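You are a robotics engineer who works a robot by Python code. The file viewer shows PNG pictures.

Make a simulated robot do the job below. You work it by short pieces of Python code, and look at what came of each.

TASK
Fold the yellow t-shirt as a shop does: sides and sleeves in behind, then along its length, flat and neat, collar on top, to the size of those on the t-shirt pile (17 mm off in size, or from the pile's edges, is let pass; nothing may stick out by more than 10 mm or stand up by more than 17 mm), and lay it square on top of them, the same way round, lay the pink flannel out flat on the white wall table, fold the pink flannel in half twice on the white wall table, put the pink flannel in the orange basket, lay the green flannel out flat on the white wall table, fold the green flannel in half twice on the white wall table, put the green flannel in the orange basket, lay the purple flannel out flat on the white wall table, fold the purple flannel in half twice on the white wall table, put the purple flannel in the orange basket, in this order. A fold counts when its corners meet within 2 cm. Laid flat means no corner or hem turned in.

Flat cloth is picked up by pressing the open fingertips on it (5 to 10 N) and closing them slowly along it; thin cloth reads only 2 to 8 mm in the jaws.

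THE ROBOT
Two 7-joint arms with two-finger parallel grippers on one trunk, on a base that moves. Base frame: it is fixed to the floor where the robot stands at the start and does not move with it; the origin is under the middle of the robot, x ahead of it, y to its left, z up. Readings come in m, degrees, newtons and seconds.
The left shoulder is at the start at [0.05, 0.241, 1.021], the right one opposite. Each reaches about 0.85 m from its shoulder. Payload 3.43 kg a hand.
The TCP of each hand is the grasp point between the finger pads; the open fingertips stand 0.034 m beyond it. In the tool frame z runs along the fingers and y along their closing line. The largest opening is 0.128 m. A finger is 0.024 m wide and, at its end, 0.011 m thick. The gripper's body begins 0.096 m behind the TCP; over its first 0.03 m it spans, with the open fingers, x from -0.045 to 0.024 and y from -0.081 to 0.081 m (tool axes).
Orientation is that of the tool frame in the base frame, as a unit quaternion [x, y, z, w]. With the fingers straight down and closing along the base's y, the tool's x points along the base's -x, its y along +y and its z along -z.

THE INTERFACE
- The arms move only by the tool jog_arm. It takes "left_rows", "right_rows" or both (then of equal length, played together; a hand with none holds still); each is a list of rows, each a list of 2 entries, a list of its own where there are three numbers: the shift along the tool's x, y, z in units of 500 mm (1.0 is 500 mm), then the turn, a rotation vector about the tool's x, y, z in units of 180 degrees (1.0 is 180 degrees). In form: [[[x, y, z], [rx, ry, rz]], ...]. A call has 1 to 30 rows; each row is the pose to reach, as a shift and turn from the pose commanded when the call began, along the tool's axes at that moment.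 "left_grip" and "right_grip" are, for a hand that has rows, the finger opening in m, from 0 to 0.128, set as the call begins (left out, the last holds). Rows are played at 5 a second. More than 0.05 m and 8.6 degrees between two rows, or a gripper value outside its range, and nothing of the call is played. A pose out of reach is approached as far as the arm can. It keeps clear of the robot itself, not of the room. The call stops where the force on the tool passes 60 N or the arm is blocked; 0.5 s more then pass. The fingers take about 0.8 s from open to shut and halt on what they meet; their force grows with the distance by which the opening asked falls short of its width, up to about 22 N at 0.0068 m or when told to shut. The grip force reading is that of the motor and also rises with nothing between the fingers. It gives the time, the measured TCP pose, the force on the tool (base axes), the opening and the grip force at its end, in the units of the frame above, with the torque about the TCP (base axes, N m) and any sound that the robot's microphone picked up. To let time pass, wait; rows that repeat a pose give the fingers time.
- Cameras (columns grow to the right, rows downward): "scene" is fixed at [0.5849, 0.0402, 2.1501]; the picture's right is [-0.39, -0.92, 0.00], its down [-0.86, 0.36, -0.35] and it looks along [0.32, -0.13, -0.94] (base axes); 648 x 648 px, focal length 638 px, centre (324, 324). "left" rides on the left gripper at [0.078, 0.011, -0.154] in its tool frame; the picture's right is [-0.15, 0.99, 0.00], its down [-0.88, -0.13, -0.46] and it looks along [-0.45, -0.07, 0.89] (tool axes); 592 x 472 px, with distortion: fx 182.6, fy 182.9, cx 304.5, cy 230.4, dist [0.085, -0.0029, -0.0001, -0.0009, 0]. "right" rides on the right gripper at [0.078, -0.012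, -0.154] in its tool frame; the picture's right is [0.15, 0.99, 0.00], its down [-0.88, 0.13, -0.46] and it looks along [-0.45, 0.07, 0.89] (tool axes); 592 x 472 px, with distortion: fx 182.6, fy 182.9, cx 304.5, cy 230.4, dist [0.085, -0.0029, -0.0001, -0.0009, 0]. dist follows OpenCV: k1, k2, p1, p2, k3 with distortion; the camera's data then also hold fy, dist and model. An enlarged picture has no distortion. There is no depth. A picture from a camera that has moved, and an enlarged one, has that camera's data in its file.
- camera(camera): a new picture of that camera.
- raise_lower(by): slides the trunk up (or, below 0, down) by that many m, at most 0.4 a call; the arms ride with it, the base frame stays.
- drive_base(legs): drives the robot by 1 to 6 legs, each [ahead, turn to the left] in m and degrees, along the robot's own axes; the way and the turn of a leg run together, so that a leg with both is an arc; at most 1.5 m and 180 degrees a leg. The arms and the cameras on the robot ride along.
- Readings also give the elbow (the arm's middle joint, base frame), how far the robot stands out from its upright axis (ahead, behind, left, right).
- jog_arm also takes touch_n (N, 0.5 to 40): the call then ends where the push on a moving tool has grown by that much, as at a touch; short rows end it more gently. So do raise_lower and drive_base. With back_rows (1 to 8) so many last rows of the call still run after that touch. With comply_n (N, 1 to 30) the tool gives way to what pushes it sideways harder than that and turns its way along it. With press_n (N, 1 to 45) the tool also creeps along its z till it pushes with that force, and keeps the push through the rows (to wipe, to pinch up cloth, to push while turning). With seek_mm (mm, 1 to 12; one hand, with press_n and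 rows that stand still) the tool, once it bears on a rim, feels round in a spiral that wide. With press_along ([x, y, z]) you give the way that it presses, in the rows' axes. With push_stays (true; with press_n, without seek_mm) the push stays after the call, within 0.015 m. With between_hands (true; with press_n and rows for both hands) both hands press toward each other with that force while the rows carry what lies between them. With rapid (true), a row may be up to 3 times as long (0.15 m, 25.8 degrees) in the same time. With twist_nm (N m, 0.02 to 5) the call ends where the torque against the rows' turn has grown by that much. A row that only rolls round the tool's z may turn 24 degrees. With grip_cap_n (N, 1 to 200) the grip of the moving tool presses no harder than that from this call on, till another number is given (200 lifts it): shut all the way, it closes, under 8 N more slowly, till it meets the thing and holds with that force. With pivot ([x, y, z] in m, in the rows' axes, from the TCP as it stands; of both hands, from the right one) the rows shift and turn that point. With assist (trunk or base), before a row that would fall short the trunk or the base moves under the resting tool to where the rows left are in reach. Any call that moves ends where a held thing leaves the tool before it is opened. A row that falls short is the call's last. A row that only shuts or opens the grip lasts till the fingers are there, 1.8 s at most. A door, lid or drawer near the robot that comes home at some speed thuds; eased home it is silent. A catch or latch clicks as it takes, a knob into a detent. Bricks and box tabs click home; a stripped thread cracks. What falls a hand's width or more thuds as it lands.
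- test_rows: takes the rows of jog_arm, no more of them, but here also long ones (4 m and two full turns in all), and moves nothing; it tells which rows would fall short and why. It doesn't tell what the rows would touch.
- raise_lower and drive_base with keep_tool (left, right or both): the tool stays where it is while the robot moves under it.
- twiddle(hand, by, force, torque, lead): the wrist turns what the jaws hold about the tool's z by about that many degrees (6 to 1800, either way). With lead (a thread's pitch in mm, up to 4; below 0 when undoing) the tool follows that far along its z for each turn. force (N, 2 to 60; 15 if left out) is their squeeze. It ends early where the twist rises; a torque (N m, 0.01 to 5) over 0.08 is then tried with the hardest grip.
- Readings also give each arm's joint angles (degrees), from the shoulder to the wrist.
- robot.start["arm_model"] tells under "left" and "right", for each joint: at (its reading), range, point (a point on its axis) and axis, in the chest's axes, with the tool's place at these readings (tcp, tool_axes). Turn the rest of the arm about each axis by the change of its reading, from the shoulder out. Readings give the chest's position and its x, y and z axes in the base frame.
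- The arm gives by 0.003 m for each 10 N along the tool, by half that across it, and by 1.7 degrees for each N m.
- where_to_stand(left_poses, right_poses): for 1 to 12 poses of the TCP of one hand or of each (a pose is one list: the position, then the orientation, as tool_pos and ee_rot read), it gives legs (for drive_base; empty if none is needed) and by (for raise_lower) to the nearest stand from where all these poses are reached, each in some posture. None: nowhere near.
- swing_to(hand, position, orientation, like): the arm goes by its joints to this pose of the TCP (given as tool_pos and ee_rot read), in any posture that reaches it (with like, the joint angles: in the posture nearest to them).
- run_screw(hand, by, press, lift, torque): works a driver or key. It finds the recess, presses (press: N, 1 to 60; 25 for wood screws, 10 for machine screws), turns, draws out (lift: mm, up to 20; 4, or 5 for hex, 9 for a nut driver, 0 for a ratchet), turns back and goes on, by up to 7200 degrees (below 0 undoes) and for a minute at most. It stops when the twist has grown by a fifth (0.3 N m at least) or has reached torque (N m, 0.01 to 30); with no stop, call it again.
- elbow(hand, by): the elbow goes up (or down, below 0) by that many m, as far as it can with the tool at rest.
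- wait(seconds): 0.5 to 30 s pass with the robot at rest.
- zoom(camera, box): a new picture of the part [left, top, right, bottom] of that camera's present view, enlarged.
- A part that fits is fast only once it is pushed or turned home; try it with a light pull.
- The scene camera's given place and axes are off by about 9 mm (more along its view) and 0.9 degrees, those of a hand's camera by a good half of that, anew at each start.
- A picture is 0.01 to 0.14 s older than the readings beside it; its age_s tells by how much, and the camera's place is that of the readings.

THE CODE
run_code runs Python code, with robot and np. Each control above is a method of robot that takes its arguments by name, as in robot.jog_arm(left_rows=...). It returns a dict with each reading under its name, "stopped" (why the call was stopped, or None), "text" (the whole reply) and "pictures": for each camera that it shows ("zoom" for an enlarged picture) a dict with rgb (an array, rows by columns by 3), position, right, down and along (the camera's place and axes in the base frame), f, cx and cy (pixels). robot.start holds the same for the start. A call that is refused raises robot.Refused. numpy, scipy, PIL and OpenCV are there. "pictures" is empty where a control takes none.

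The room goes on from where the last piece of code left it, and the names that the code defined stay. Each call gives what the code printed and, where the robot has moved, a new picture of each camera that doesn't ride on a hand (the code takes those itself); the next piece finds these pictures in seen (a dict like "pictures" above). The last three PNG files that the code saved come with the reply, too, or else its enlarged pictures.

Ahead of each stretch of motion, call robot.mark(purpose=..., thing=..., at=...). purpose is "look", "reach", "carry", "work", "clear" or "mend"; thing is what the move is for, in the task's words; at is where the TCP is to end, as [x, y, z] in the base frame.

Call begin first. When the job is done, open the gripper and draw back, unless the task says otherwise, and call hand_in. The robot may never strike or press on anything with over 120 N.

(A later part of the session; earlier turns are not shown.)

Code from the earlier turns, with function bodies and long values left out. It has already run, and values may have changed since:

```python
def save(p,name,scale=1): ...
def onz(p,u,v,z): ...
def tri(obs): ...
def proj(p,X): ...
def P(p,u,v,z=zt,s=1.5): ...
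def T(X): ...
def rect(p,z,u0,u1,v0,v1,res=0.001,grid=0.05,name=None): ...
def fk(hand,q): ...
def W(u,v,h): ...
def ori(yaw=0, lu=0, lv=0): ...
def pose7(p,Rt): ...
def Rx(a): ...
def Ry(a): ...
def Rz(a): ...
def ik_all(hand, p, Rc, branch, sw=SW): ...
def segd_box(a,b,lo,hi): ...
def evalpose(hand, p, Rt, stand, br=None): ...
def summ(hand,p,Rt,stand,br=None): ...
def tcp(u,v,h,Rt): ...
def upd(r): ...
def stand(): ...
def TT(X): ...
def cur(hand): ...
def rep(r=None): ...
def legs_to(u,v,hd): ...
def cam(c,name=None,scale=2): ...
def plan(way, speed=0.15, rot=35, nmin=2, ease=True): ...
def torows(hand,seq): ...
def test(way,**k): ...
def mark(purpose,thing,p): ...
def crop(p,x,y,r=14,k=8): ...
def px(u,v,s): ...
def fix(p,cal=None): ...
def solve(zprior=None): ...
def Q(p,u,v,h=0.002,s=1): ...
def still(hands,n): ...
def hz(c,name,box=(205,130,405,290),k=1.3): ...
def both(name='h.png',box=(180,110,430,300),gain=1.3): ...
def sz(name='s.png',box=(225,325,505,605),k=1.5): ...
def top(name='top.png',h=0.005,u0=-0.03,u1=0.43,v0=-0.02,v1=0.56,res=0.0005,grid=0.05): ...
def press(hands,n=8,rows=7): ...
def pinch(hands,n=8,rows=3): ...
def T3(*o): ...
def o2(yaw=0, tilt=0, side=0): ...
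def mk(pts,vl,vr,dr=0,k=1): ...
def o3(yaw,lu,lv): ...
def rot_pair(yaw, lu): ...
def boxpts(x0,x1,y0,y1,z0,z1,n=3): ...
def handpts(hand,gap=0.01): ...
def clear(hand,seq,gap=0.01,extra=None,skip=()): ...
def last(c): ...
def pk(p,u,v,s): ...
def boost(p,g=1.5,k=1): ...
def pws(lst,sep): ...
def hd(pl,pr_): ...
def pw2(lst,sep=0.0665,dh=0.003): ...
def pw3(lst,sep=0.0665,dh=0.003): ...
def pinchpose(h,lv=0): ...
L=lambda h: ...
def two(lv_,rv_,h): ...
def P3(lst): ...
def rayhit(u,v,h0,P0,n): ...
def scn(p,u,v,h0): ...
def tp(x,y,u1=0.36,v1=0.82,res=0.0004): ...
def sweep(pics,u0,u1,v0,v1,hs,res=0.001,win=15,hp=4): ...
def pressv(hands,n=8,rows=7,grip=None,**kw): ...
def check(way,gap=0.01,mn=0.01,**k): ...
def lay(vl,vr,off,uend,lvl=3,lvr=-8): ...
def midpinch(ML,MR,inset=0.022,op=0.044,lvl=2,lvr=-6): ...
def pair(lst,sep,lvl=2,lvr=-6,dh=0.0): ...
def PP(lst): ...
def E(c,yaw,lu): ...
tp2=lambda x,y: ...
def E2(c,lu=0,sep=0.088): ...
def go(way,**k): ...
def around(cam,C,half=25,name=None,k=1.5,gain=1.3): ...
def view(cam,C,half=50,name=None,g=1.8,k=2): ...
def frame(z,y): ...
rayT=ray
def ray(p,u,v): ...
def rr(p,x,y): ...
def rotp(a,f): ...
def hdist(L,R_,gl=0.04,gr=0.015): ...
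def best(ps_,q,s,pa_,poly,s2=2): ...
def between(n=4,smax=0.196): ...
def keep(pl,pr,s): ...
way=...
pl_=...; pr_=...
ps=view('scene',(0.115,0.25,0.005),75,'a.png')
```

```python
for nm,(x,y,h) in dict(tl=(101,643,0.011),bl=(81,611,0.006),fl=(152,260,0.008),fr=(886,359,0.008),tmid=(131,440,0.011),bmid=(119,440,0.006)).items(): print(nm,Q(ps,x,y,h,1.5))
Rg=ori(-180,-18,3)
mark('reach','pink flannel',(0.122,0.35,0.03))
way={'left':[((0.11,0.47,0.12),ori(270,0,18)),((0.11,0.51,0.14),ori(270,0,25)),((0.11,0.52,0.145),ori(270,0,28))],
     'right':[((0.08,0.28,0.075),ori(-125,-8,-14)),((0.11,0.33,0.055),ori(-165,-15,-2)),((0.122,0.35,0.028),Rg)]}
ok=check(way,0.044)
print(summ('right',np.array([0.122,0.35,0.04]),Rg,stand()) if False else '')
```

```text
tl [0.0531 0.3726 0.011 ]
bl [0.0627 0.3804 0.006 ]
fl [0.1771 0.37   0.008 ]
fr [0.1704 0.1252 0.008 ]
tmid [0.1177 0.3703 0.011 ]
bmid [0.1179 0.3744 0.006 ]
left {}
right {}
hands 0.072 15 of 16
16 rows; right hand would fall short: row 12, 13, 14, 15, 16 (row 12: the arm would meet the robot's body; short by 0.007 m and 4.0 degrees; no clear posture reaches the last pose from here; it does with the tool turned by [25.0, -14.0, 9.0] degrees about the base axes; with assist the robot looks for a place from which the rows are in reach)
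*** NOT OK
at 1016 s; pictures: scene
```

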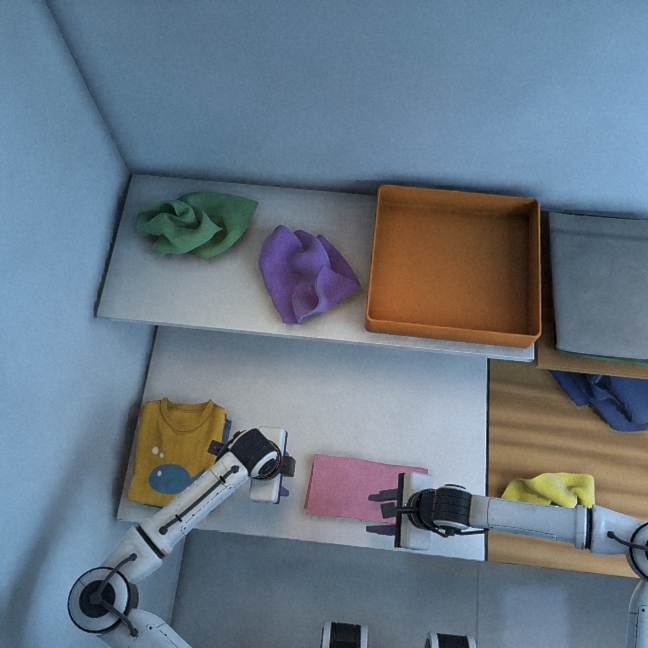

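```python
print([ (j['range']) for j in robot.start['arm_model']['left']['joints']] if 'joints' in robot.start['arm_model']['left'] else robot.start['arm_model']['left'].keys())
for lu,lv in[(0,0),(-8,0),(-8,-6),(0,-8),(-10,-10)]:
    print('R',lu,lv);test({'right':[((0.08,0.28,0.075),ori(-125,lu/2,-14)),((0.11,0.33,0.055),ori(-165,lu,lv)),((0.12,0.35,0.01),ori(-180,lu,lv))],'left':way['left']})
for lu,lv in[(0,-30),(0,-45),(-15,-45)]:
    print('L',lu,lv);test({'left':[((0.12,0.35,0.05),ori(200,lu,3)),((0.12,0.35,0.01),ori(180,lu,3)),((0.12,0.275,0.08),ori(180,lu,lv/2)),((0.12,0.2,0.025),ori(180,lu,lv))],'right':[((0.03,0.1,0.08),ori(-90,0,-40)),((0.0,0.0,0.12),ori(-90,-20,-60)),((-0.02,-0.1,0.15),ori(-90,-20,-60)),((-0.02,-0.15,0.15),ori(-90,-20,-60))]})
```

```text
dict_keys(['at', 'range', 'point', 'axis', 'slides', 'tcp', 'tool_axes'])
R 0 0
16 rows; right hand would fall short: row 11, 12, 13, 14, 15, 16 (row 11: the arm would meet the robot's body; short by 0.011 m and 7.0 degrees; no clear posture reaches the last pose from here; it does with the tool turned by [26.0, -15.0, 0.0] degrees about the base axes; with assist the robot looks for a place from which the rows are in reach)
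R -8 0
16 rows; right hand would fall short: row 11, 12, 13, 14, 15, 16 (row 11: the arm would meet the robot's body; short by 0.01 m and 6.0 degrees; no clear posture reaches the last pose from here; it does with the tool turned by [26.0, -15.0, 4.0] degrees about the base axes; with assist the robot looks for a place from which the rows are in reach)
R -8 -6
15 rows; right hand would fall short: row 11, 12, 13, 14, 15 (row 11: the arm would meet the robot's body; short by 0.005 m and 3.0 degrees; no clear posture reaches the last pose from here; it does with the tool turned by [13.0, -7.0, 2.0] degrees about the base axes; with assist the robot looks for a place from which the rows are in reach)
R 0 -8
16 rows; right hand would fall short: row 13, 14, 15, 16 (row 13: the arm would meet the robot's body; short by 0.012 m and 7.0 degrees; no clear posture reaches the last pose from here; it does with the tool turned by [13.0, -7.0, 0.0] degrees about the base axes; with assist the robot looks for a place from which the rows are in reach)
R -10 -10
15 rows; right hand would fall short: row 14, 15 (row 14: the arm would meet the robot's body; short by 0.022 m and 6.0 degrees; no clear posture reaches the last pose from here; it does with the tool turned by [13.0, -7.0, 3.0] degrees about the base axes; with assist the robot looks for a place from which the rows are in reach)
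L 0 -30
24 rows; every row is in reach
L 0 -45
24 rows; every row is in reach
L -15 -45
24 rows; every row is in reach
at 1016 s; pictures: scene
```

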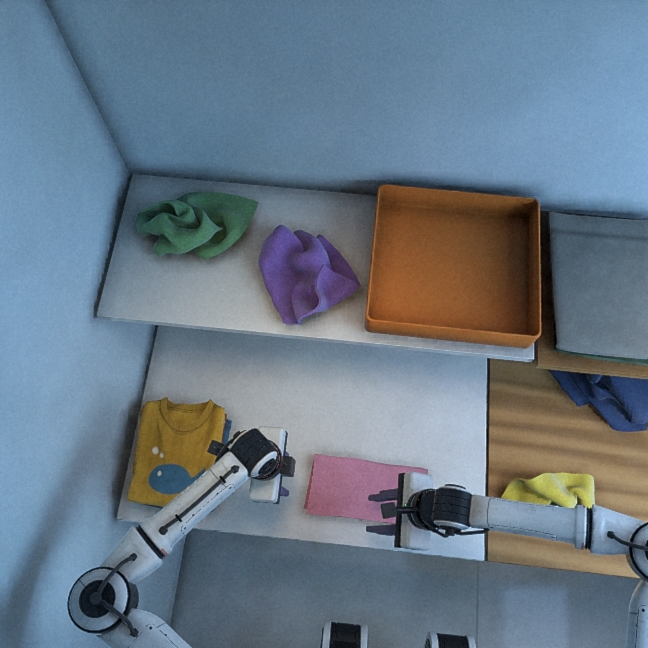

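```python
Rg=ori(180,0,2)
Rw=Rz(np.radians(52))@ori(-180,-62,0)
mark('reach','pink flannel',(0.118,0.346,0.02))
way={'left':[((0.112,0.41,0.09),ori(250,0,7)),((0.115,0.375,0.06),ori(200,0,4)),((0.118,0.347,0.035),Rg),((0.118,0.346,0.016),Rg)],
     'right':[((0.04,0.17,0.08),Rz(np.radians(75))@ori(-180,-40,0)),((0.0,0.11,0.065),Rz(np.radians(60))@ori(-180,-55,0)),((-0.015,0.085,0.05),Rw),((-0.02,0.08,0.045),Rw)]}
if check(way,0.044):
    r=go(way,grip={'left':0.044,'right':0.06})
    pl_=view('left',(0.118,0.36,0.005),70,'b.png')
    pr_=view('right',(0.11,0.22,0.005),110,'c.png')
```

```text
left {}
right {}
hands 0.157 0 of 16
16 rows; every row is in reach
stopped: None t 1019.5 {"left joints allow a turn about the tool's z of": [40.0, -300.0], "right joints allow a turn about the tool's z of": [190.0, -50.0], 'stops so far': 1}
stand [-0.341  0.127  0.4    1.145] out [0.56, 0.28, 0.52, 0.55]
left tip [0.1178 0.3456 0.0161] z [-0.   -0.04 -1.  ] x [ 1. -0. -0.] gap 0.0443 gf 0.0 F [2.9 3.2 4.6] el [-0.06  0.58  0.37] q [  86   46 -104  100   86  -73 -126]
right tip [-0.0199  0.0799  0.0447] z [ 0.54  0.7  -0.47] x [0.29 0.37 0.88] gap 0.0598 gf 0.0 F [0.7 0.6 1. ] el [-0.34 -0.35  0.2 ] q [ -20   52  -34  140 -163   27    9]
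at 1020 s; pictures: scene, b.png, c.png
```

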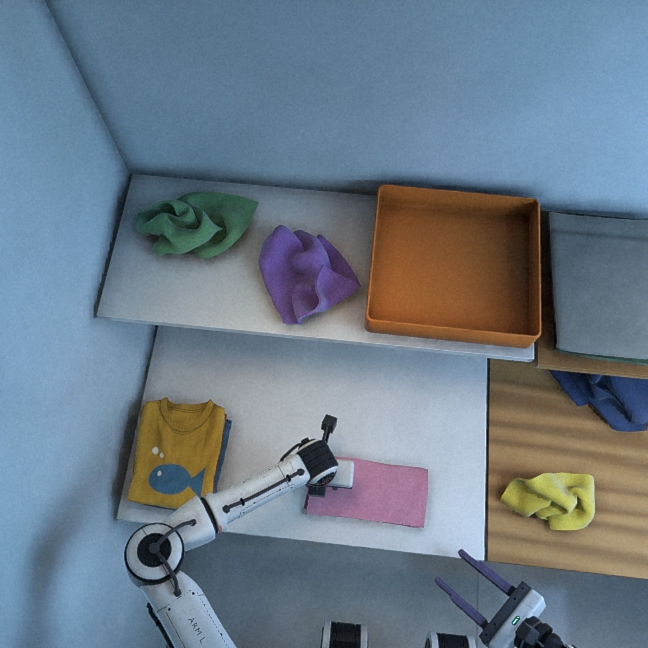

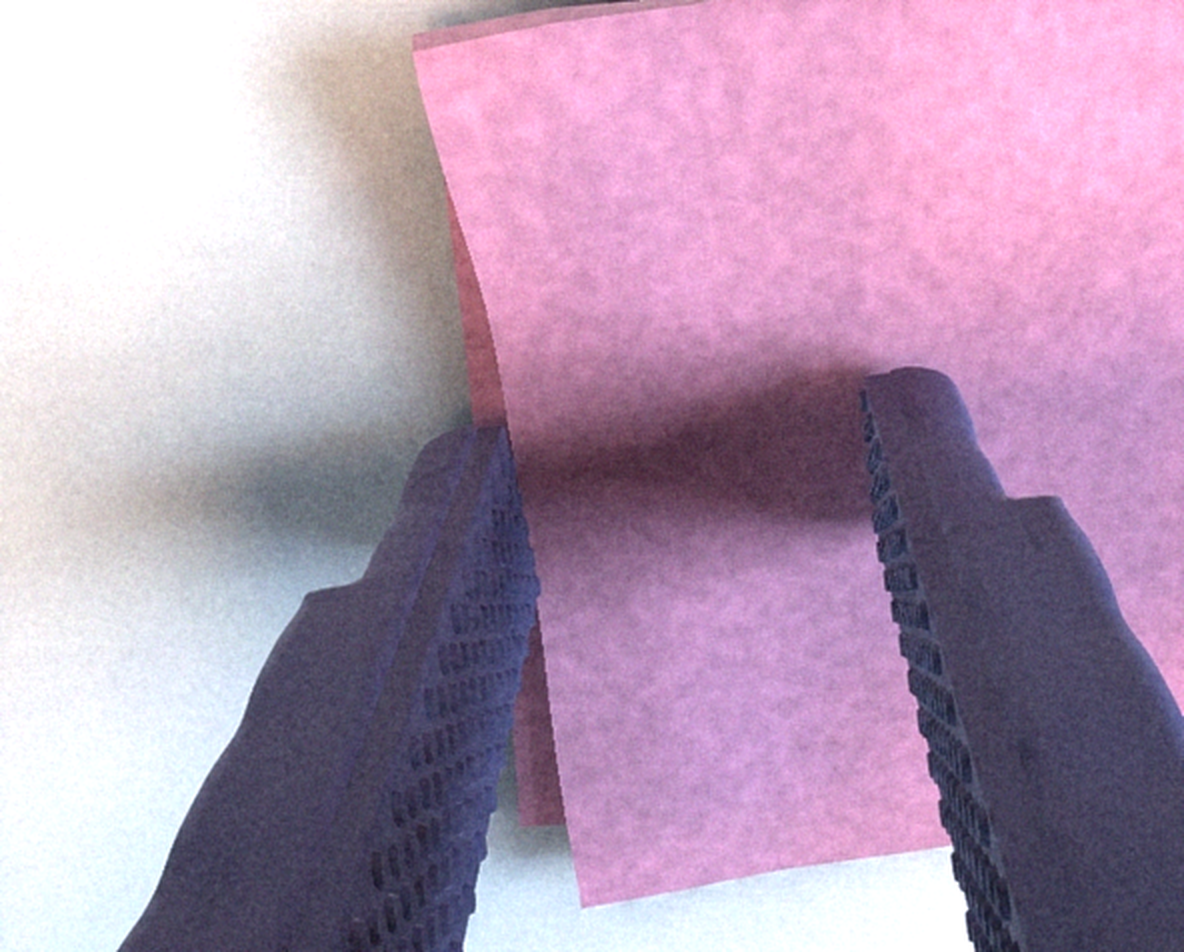

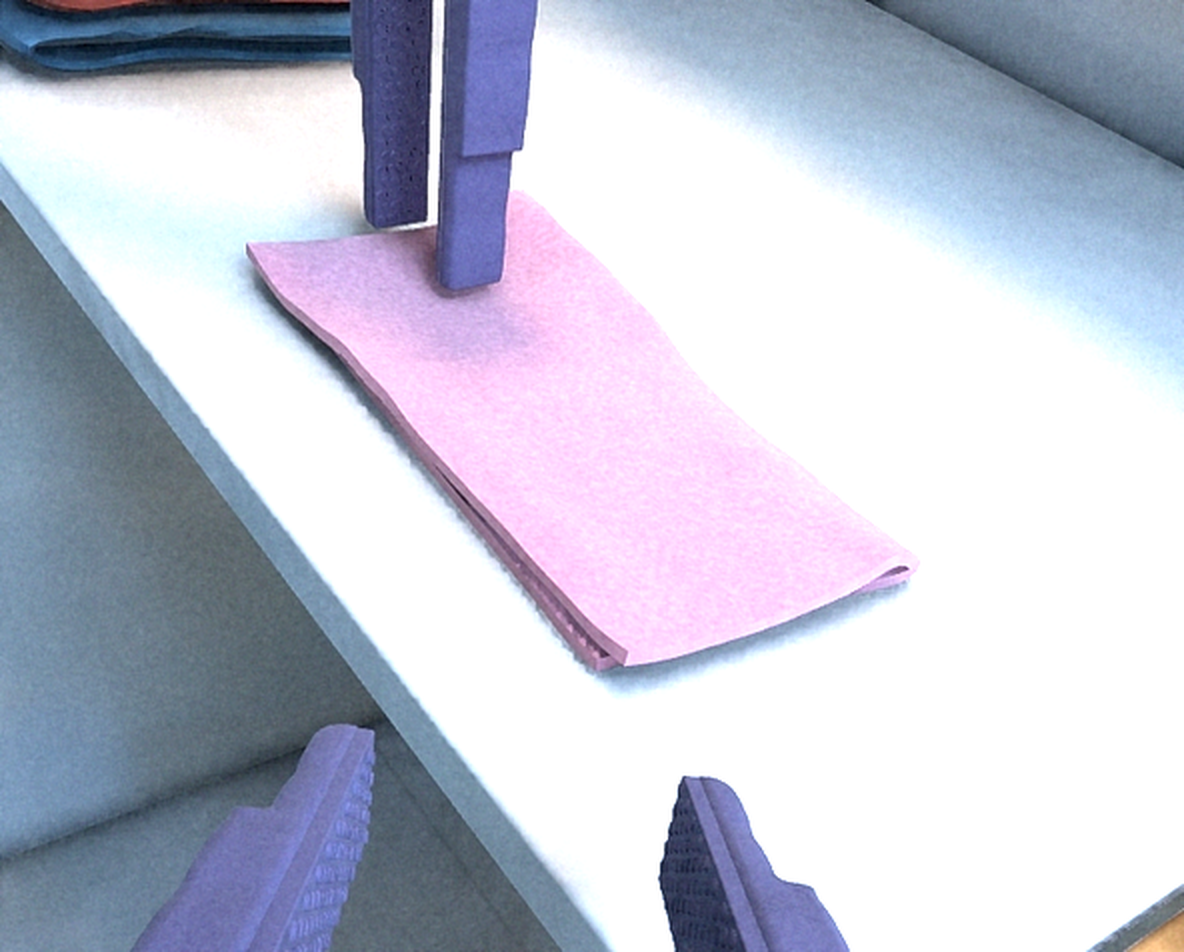

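```python
mark('work','pink flannel',(0.118,0.346,0.006))
press(['left'],8,7);r=pinch(['left'],8,3)
pl_=view('left',(0.118,0.345,0.005),70,'b.png')
pr_=view('right',(0.11,0.25,0.005),90,'c.png')
```

```text
stopped: None t 1021.4 {'left_mean force': [3.47, 0.96, 5.08], 'right_mean force': [0.38, 1.22, 0.75], "left joints allow a turn about the tool's z of": [40.0, -300.0], 'stops so far': 1}
stand [-0.341  0.127  0.4    1.145] out [0.56, 0.28, 0.52, 0.55]
left tip [0.1175 0.3453 0.0107] z [ 0.   -0.03 -1.  ] x [ 1. -0.  0.] gap 0.0443 gf 0.0 F [2.7 2.5 6.8] el [-0.06  0.58  0.37] q [  86   45 -104  100   85  -72 -125]
right tip [-0.02   0.08   0.045] z [ 0.54  0.69 -0.47] x [0.29 0.37 0.88] gap 0.0598 gf 0.1 F [-0.6  1.3  0.2] el [-0.34 -0.35  0.2 ] q [ -20   52  -34  140 -163   27    9]
stopped: None t 1024.0 {'left_mean force': [2.44, 1.01, 7.65], 'right_mean force': [0.12, 1.73, 1.09], "left joints allow a turn about the tool's z of": [40.0, -300.0], 'stops so far': 1}
stand [-0.341  0.127  0.4    1.145] out [0.56, 0.28, 0.52, 0.55]
left tip [0.1176 0.3446 0.0107] z [-0.   -0.04 -1.  ] x [ 1.   -0.01 -0.  ] gap 0.0122 gf 21.1 F [1.3 1.5 8. ] el [-0.06  0.58  0.37] q [  86   46 -104  100   86  -72 -126]
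right tip [-0.0201  0.08    0.0451] z [ 0.54  0.7  -0.47] x [0.29 0.37 0.88] gap 0.0598 gf 0.1 F [-0.7  1.7  1.4] el [-0.34 -0.35  0.2 ] q [ -20   52  -34  140 -163   27    9]
at 1024 s; pictures: scene, b.png, c.png
```

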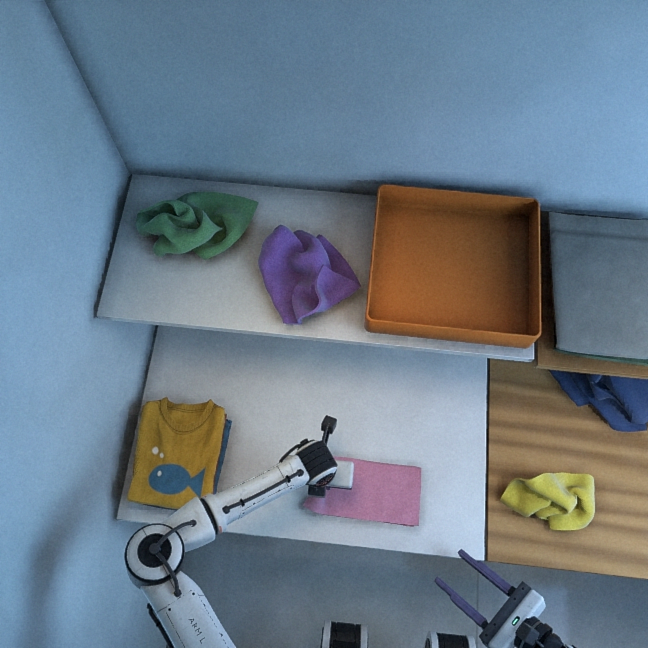

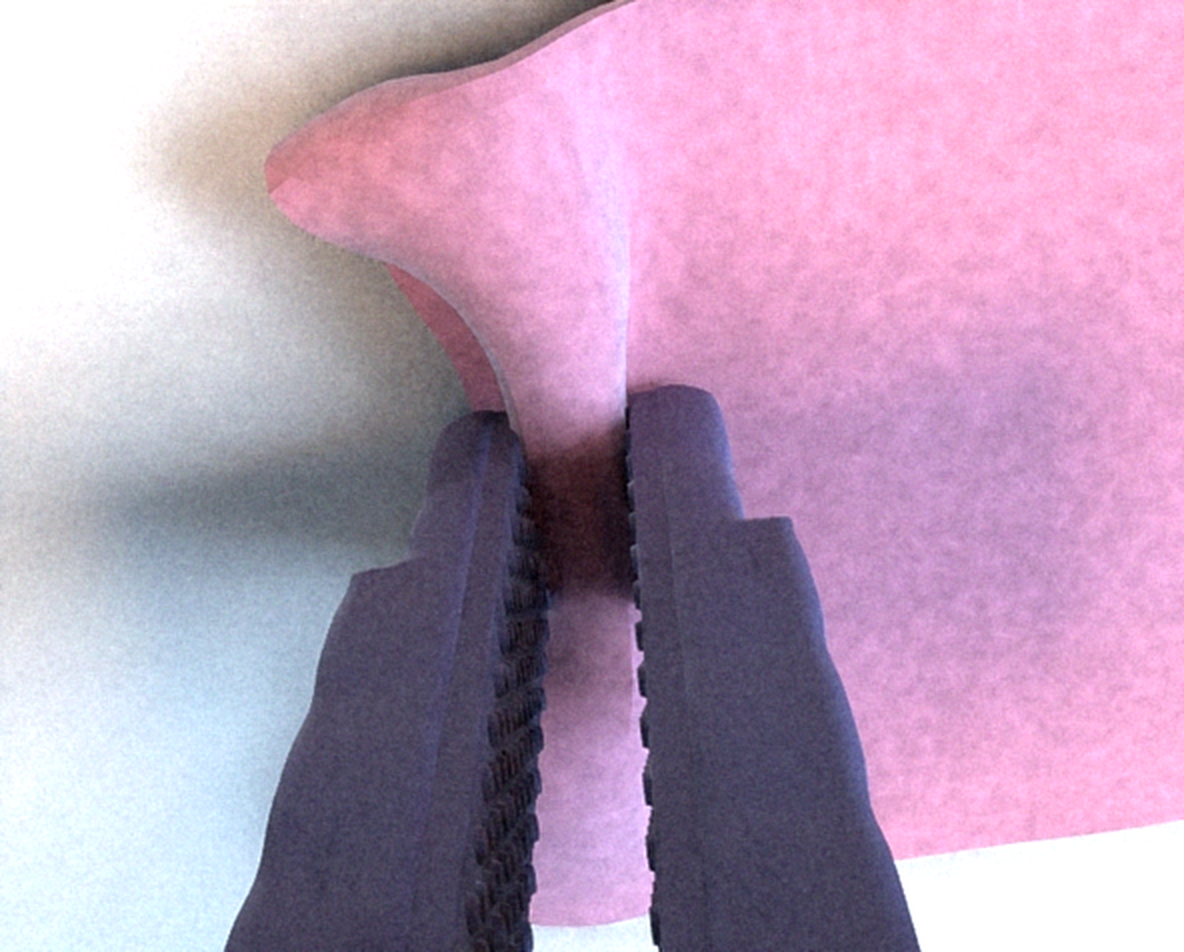

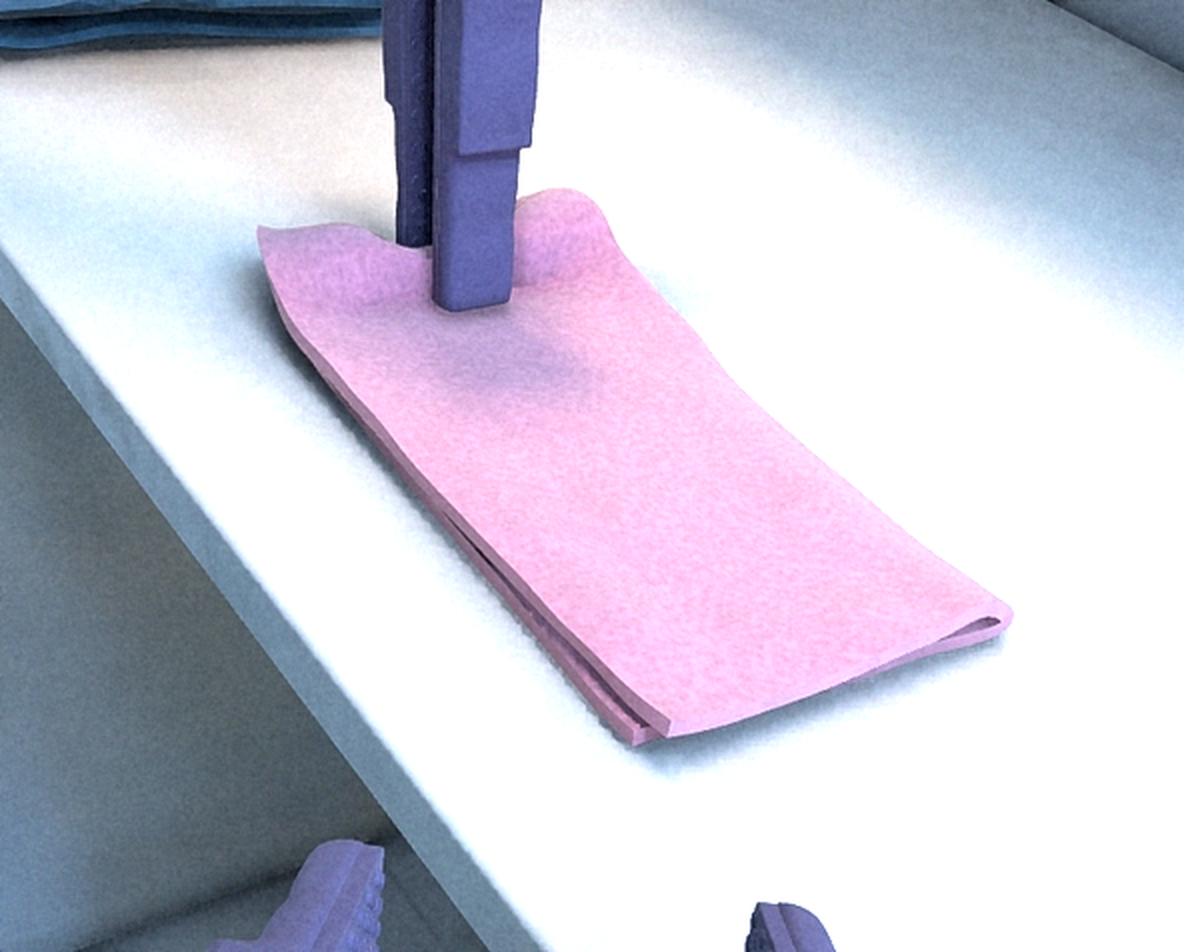

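```python
mark('work','pink flannel',(0.116,0.225,0.06))
way={'left':[((0.118,0.338,0.04),ori(180,0,3)),((0.117,0.31,0.072),ori(180,0,-4)),((0.116,0.272,0.086),ori(180,0,-16)),((0.115,0.238,0.076),ori(180,0,-30)),((0.115,0.218,0.058),ori(180,0,-40))]}
if check(way,0.012):
    r=go(way,speed=0.09)
    pl_=view('left',(0.118,0.22,0.03),90,'b.png')
    pr_=view('right',(0.11,0.22,0.03),90,'c.png')
    ps=view('scene',(0.115,0.22,0.005),55,'a.png')
```

```text
left {}
hands 0.086 9 of 10
10 rows; every row is in reach
stopped: None t 1027.3 {"left joints allow a turn about the tool's z of": [60.0, -280.0], 'stops so far': 1}
stand [-0.341  0.127  0.4    1.145] out [0.56, 0.28, 0.3, 0.55]
left tip [0.1146 0.2184 0.0557] z [ 0.    0.64 -0.77] x [ 1. -0.  0.] gap 0.0119 gf 20.2 F [2.  2.5 5.5] el [0.01 0.31 0.37] q [  88   -9 -113   65   86 -107 -107]
right tip [-0.0199  0.0801  0.0451] z [ 0.54  0.69 -0.47] x [0.29 0.37 0.88] gap 0.0598 gf 0.1 F [-1.6  1.3  0.1] el [-0.34 -0.35  0.2 ] q [ -20   52  -34  140 -163   27    9]
at 1027 s; pictures: scene, b.png, c.png, a.png
```

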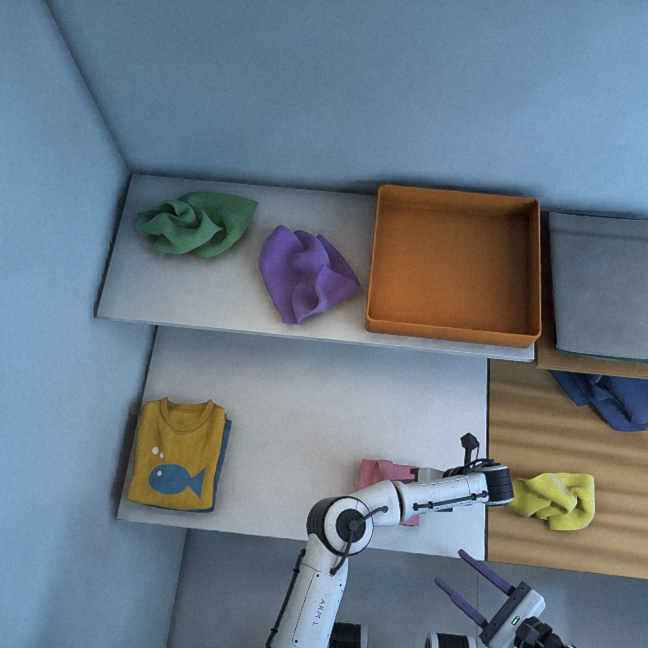

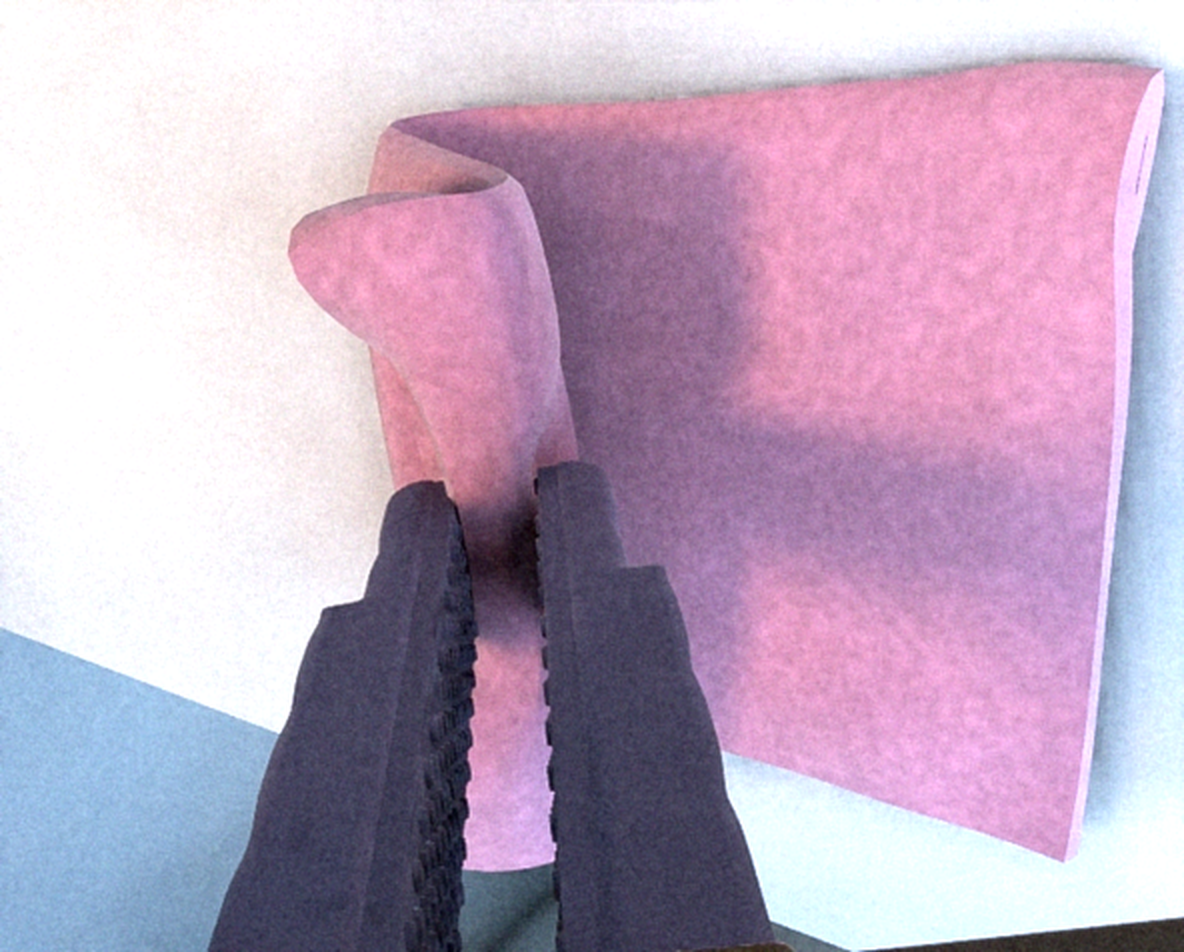

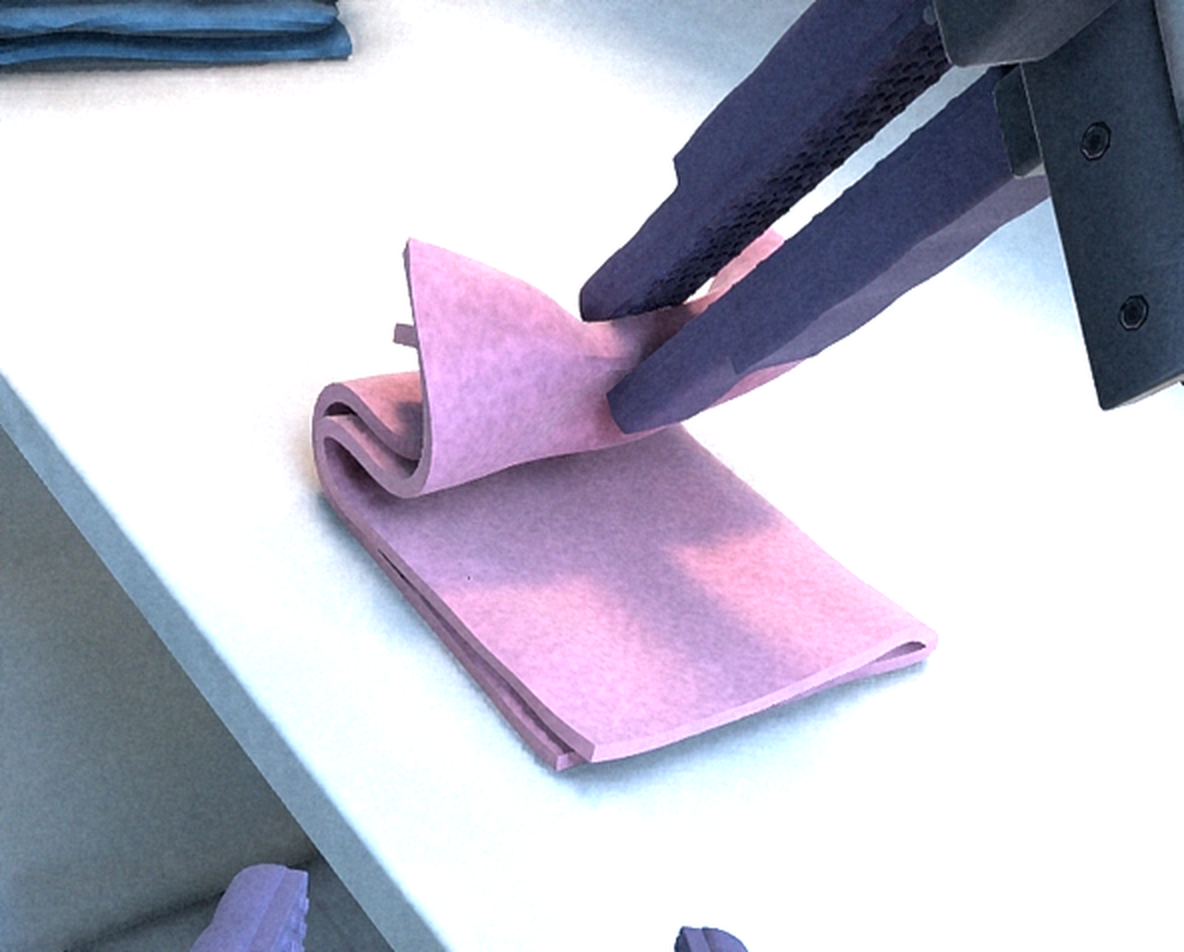

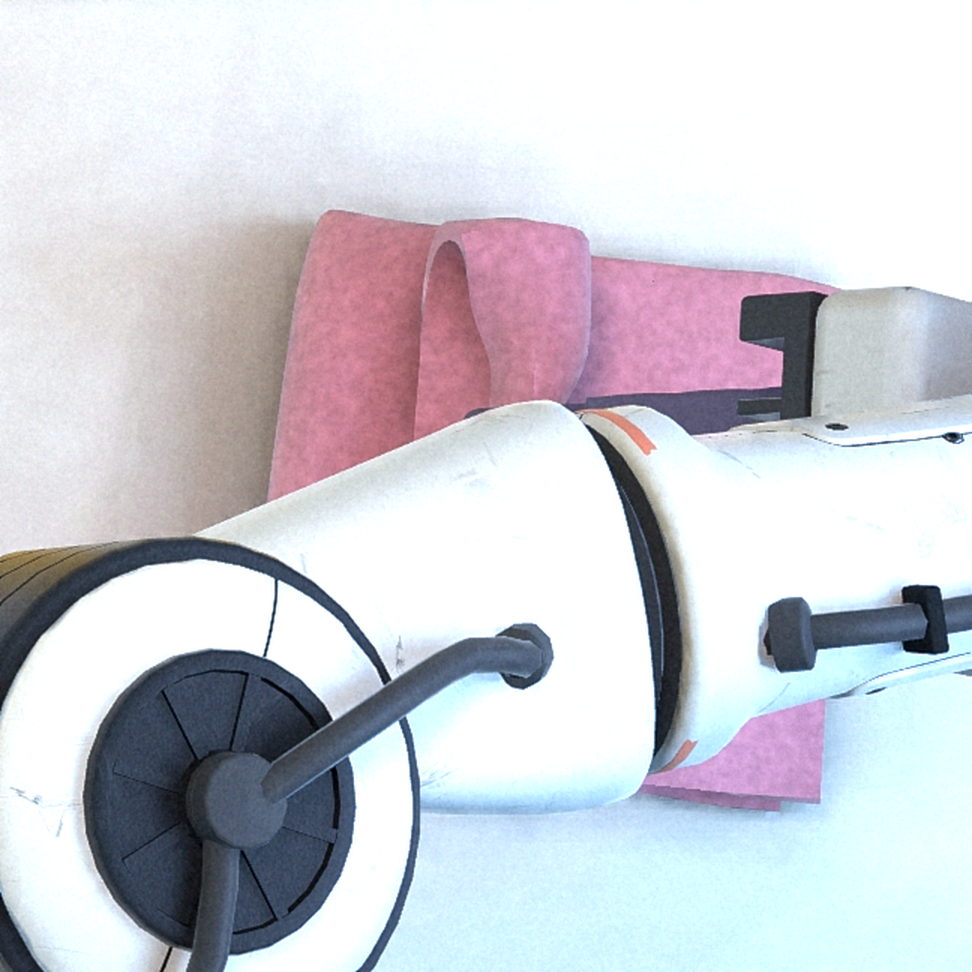

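```python
print('tr',Q(ps,820,803,0.011,1.5),'br',Q(ps,780,810,0.006,1.5))
print('fold',Q(ps,320,218,0.015,1.5),Q(ps,288,350,0.02,1.5),Q(ps,268,497,0.02,1.5))
print('far right',Q(pl_,1162,70,0.008,2),'near right',Q(pl_,1065,860,0.011,2), Q(pl_,1115,400,0.011,2))
print('tr',Q(pr_,594,745,0.012,2),'br',Q(pr_,558,757,0.007,2))
for x,y in[(410,238),(396,327),(313,425),(410,497)]:
    o,d=rayT(pr_,x,y,2)
    for u in(0.053,0.063): print((x,y),np.round(o+d*(u-o[0])/d[0],4),end=' ')
    print()
```

```text
tr [0.0526 0.1386 0.011 ] br [0.0504 0.1472 0.006 ]
fold [0.175  0.2668 0.015 ] [0.1422 0.2719 0.02  ] [0.1075 0.2737 0.02  ]
far right [0.1734 0.1401 0.008 ] near right [0.0506 0.1432 0.011 ] [0.1315 0.1414 0.011 ]
tr [0.0573 0.1453 0.012 ] br [0.0511 0.1499 0.007 ]
(410, 238) [0.053  0.2307 0.0853] (410, 238) [0.063  0.2462 0.0779] 
(396, 327) [0.053  0.2343 0.0656] (396, 327) [0.063  0.25   0.0569] 
(313, 425) [0.053  0.2729 0.023 ] (313, 425) [0.063  0.2911 0.0117] 
(410, 497) [0.053  0.2236 0.0304] (410, 497) [0.063  0.2387 0.0195]
at 1027 s; pictures: none, as the robot has not moved
```

```python
mark('work','pink flannel',(0.112,0.195,0.032))
way={'left':[((0.113,0.203,0.043),ori(180,0,-44)),((0.112,0.195,0.033),ori(180,0,-45))]}
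if check(way,0.012,mn=0.005):
    r=go(way,speed=0.06)
    pr_=view('right',(0.11,0.2,0.03),80,'c.png')
    pl_=view('left',(0.118,0.2,0.03),90,'b.png')
    ps=view('scene',(0.115,0.22,0.005),55,'a.png')
```

```text
left {}
hands 0.074 3 of 4
4 rows; left hand would fall short: row 4 (row 4: the arm would meet the robot's body; short by 0.009 m and 1.0 degrees; the last pose is in reach with the trunk moved by -0.05 m; with assist the robot looks for a place from which the rows are in reach)
*** NOT OK
at 1027 s; pictures: scene
```

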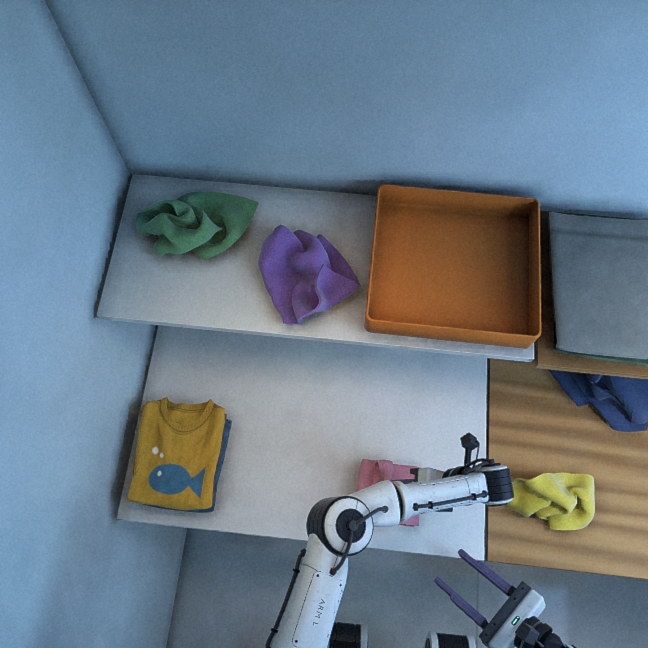

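```python
for lv in(-39,-36,-33):
    w={'left':[((0.113,0.203,0.043),ori(180,0,lv)),((0.112,0.195,0.033),ori(180,0,lv)),((0.112,0.165,0.04),ori(180,0,lv+6)),((0.112,0.125,0.045),ori(180,0,lv+16)),((0.112,0.11,0.06),ori(180,0,lv+22))]}
    print(lv);check(w,0.03)
```

```text
-39
left {}
hands 0.069 1 of 7
7 rows; every row is in reach
-36
left {}
hands 0.072 1 of 7
7 rows; every row is in reach
-33
left {}
hands 0.08 0 of 7
7 rows; every row is in reach
at 1027 s; pictures: scene
```

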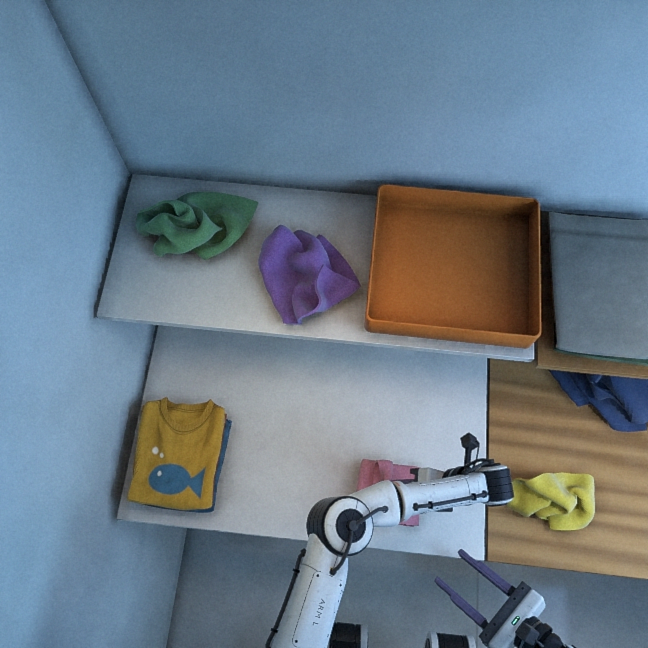

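```python
mark('work','pink flannel',(0.112,0.195,0.033))
r=go({'left':[((0.113,0.203,0.043),ori(180,0,-39)),((0.112,0.195,0.033),ori(180,0,-39))]},speed=0.06)
pr_=view('right',(0.11,0.2,0.03),80,'c.png')
pl_=view('left',(0.118,0.2,0.03),90,'b.png')
ps=view('scene',(0.115,0.22,0.005),55,'a.png')
```

```text
stopped: None t 1028.7 {"left joints allow a turn about the tool's z of": [60.0, -280.0], 'stops so far': 1}
stand [-0.341  0.127  0.4    1.145] out [0.55, 0.28, 0.3, 0.55]
left tip [0.1128 0.1953 0.0324] z [ 0.    0.63 -0.77] x [ 1. -0.  0.] gap 0.0119 gf 20.3 F [0.5 2.9 6.2] el [0.   0.28 0.35] q [  84  -14 -114   58   85 -106 -108]
right tip [-0.0199  0.0801  0.045 ] z [ 0.54  0.69 -0.47] x [0.29 0.37 0.88] gap 0.0598 gf 0.1 F [-0.6  1.7  0. ] el [-0.34 -0.35  0.2 ] q [ -20   52  -34  140 -163   27    9]
at 1029 s; pictures: scene, c.png, b.png, a.png
```

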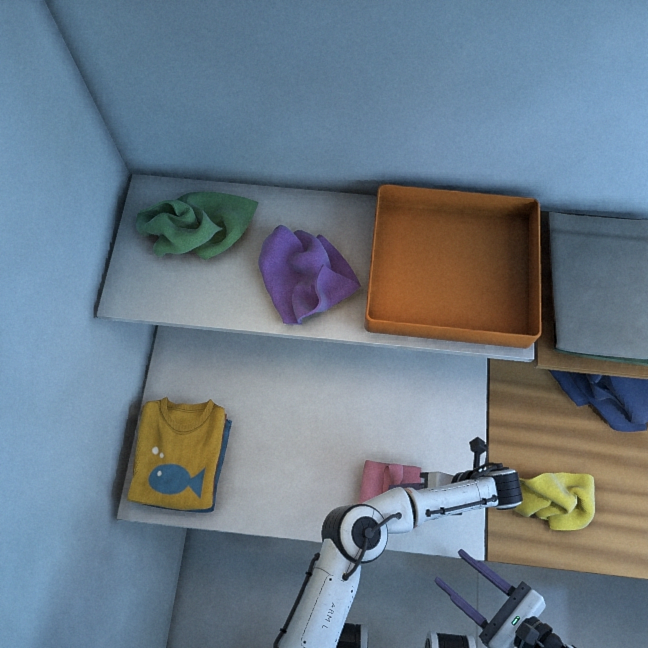

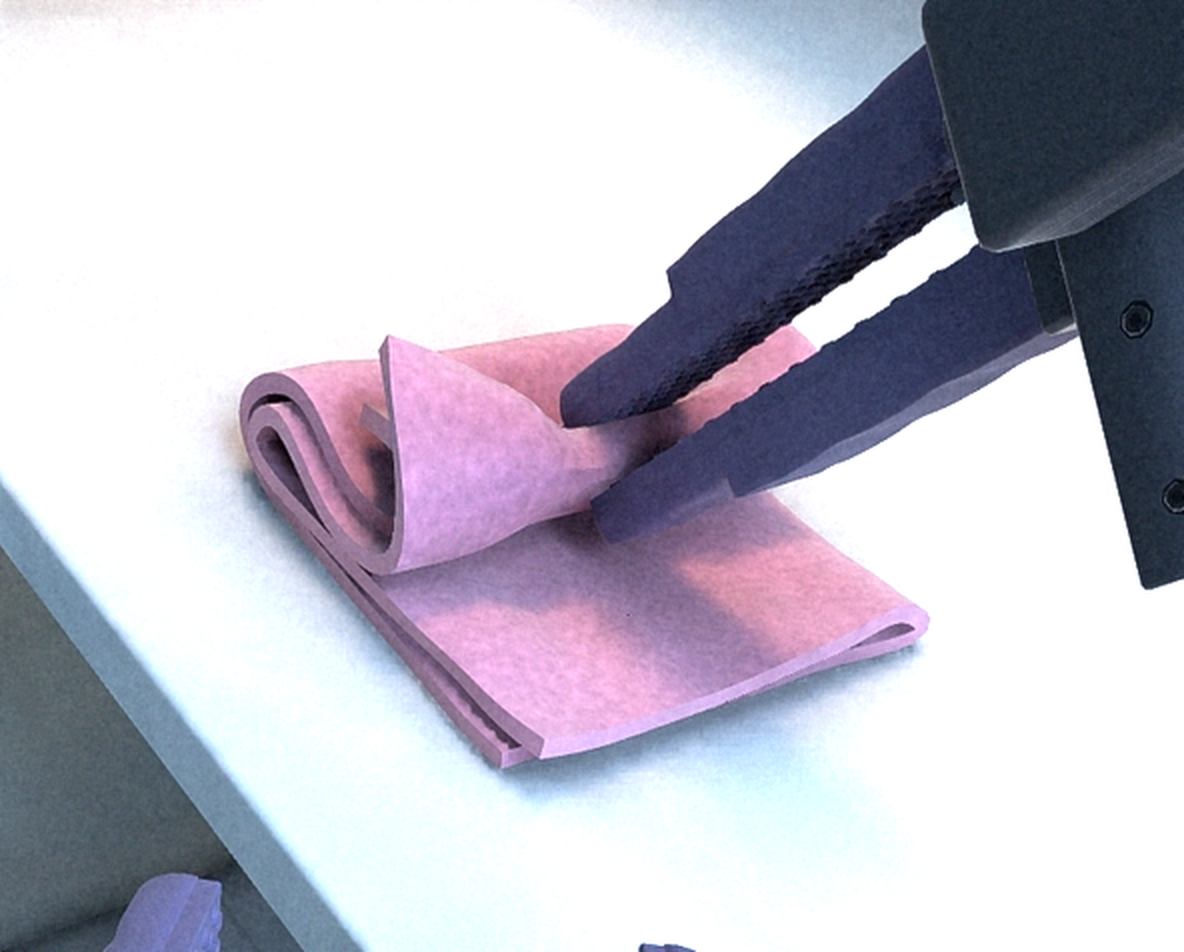

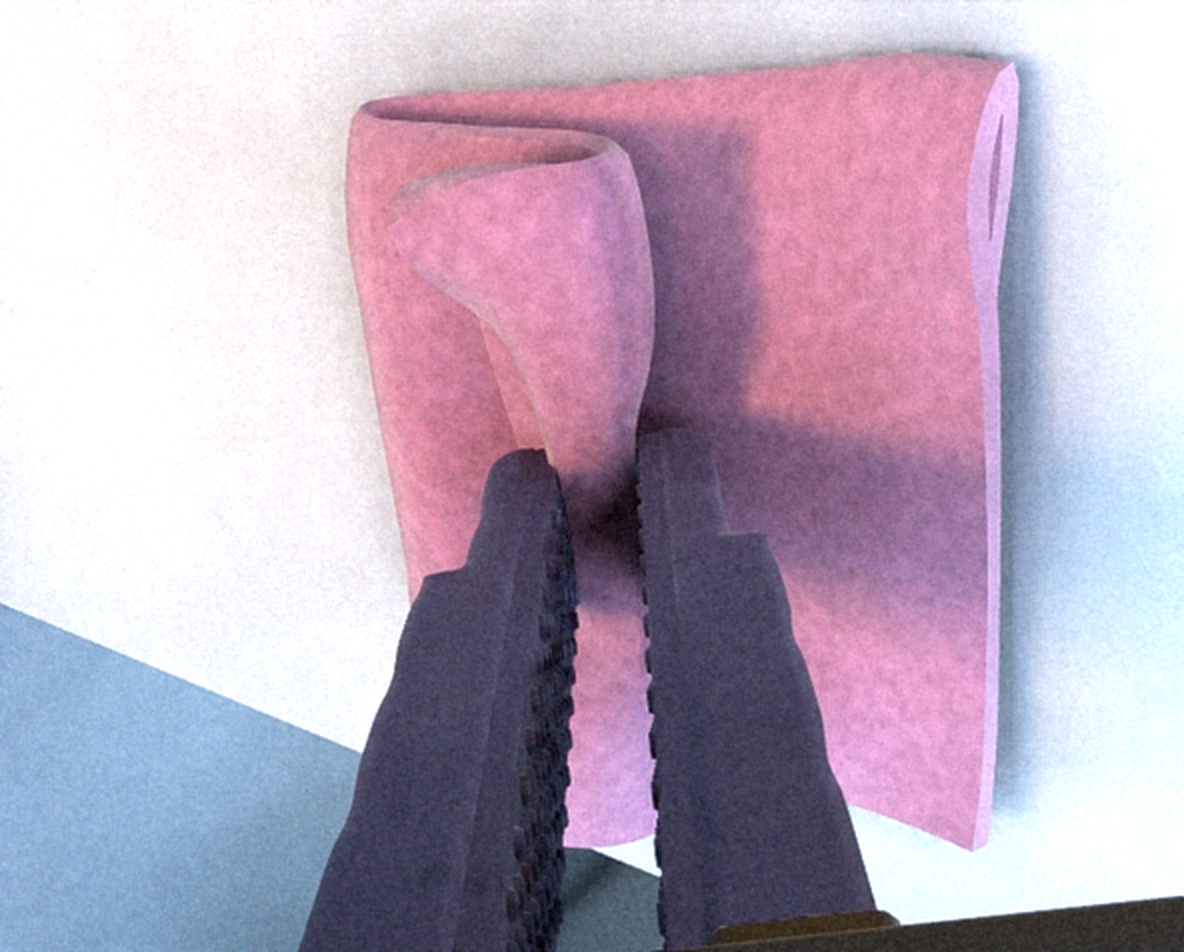

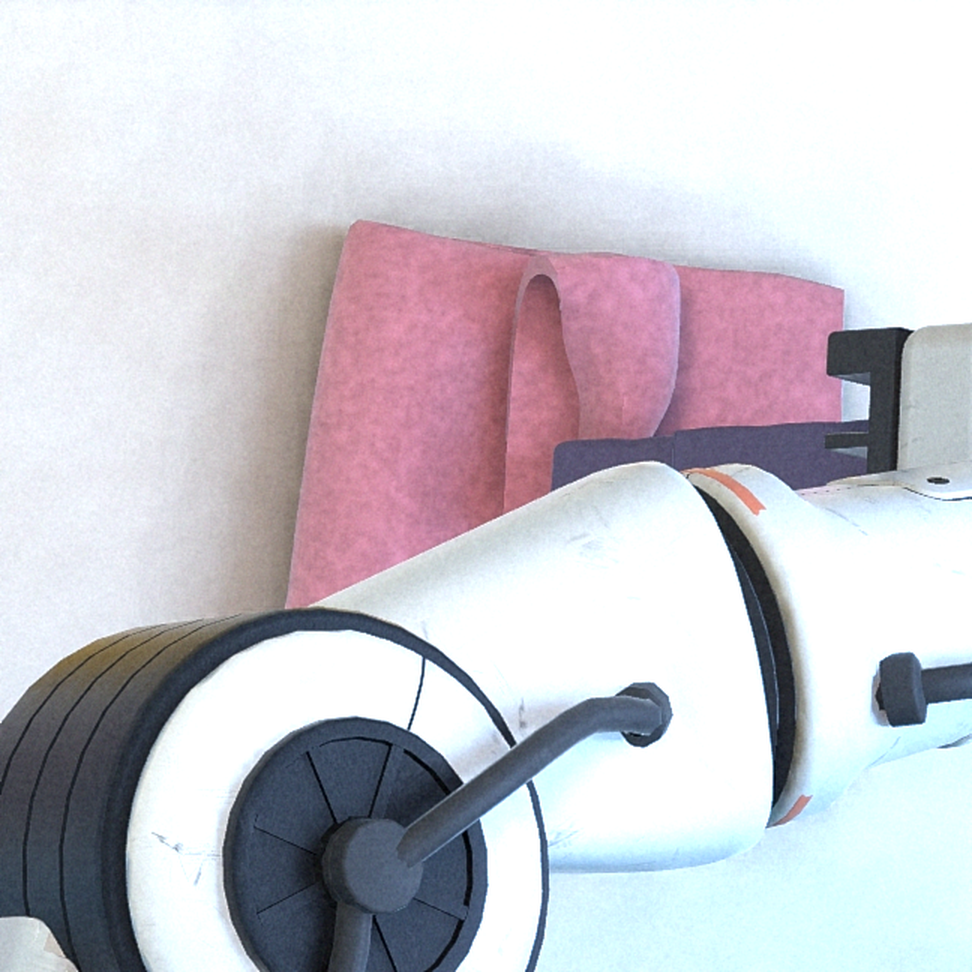

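```python
mark('clear','pink flannel',(0.112,0.11,0.06))
lv=-39
r=go({'left':[((0.112,0.194,0.036),ori(180,0,lv)),((0.112,0.19,0.039),ori(180,0,lv+1))]},speed=0.015,grip={'left':0.028},quiet=True)
r=go({'left':[((0.112,0.165,0.042),ori(180,0,lv+6)),((0.112,0.125,0.045),ori(180,0,lv+16)),((0.112,0.105,0.06),ori(180,0,lv+22))]},speed=0.08)
pr_=view('right',(0.11,0.2,0.02),80,'c.png')
pl_=view('left',(0.118,0.2,0.02),90,'b.png')
ps=view('scene',(0.115,0.22,0.005),55,'a.png')
```

```text
stopped: None t 1032.2 {"left joints allow a turn about the tool's z of": [60.0, -270.0], 'stops so far': 1}
stand [-0.341  0.127  0.4    1.142] out [0.55, 0.28, 0.3, 0.55]
left tip [0.1127 0.1046 0.0601] z [ 0.    0.29 -0.96] x [1. 0. 0.] gap 0.0279 gf 0.0 F [1.9 4.4 3.4] el [0.01 0.3  0.38] q [  90   -9 -103   65   90  -94 -106]
right tip [-0.02    0.08    0.0449] z [ 0.54  0.7  -0.47] x [0.29 0.37 0.88] gap 0.0598 gf 0.1 F [-0.3  1.6 -0.1] el [-0.34 -0.35  0.19] q [ -20   53  -34  140 -163   28    9]
at 1032 s; pictures: scene, c.png, b.png, a.png
```

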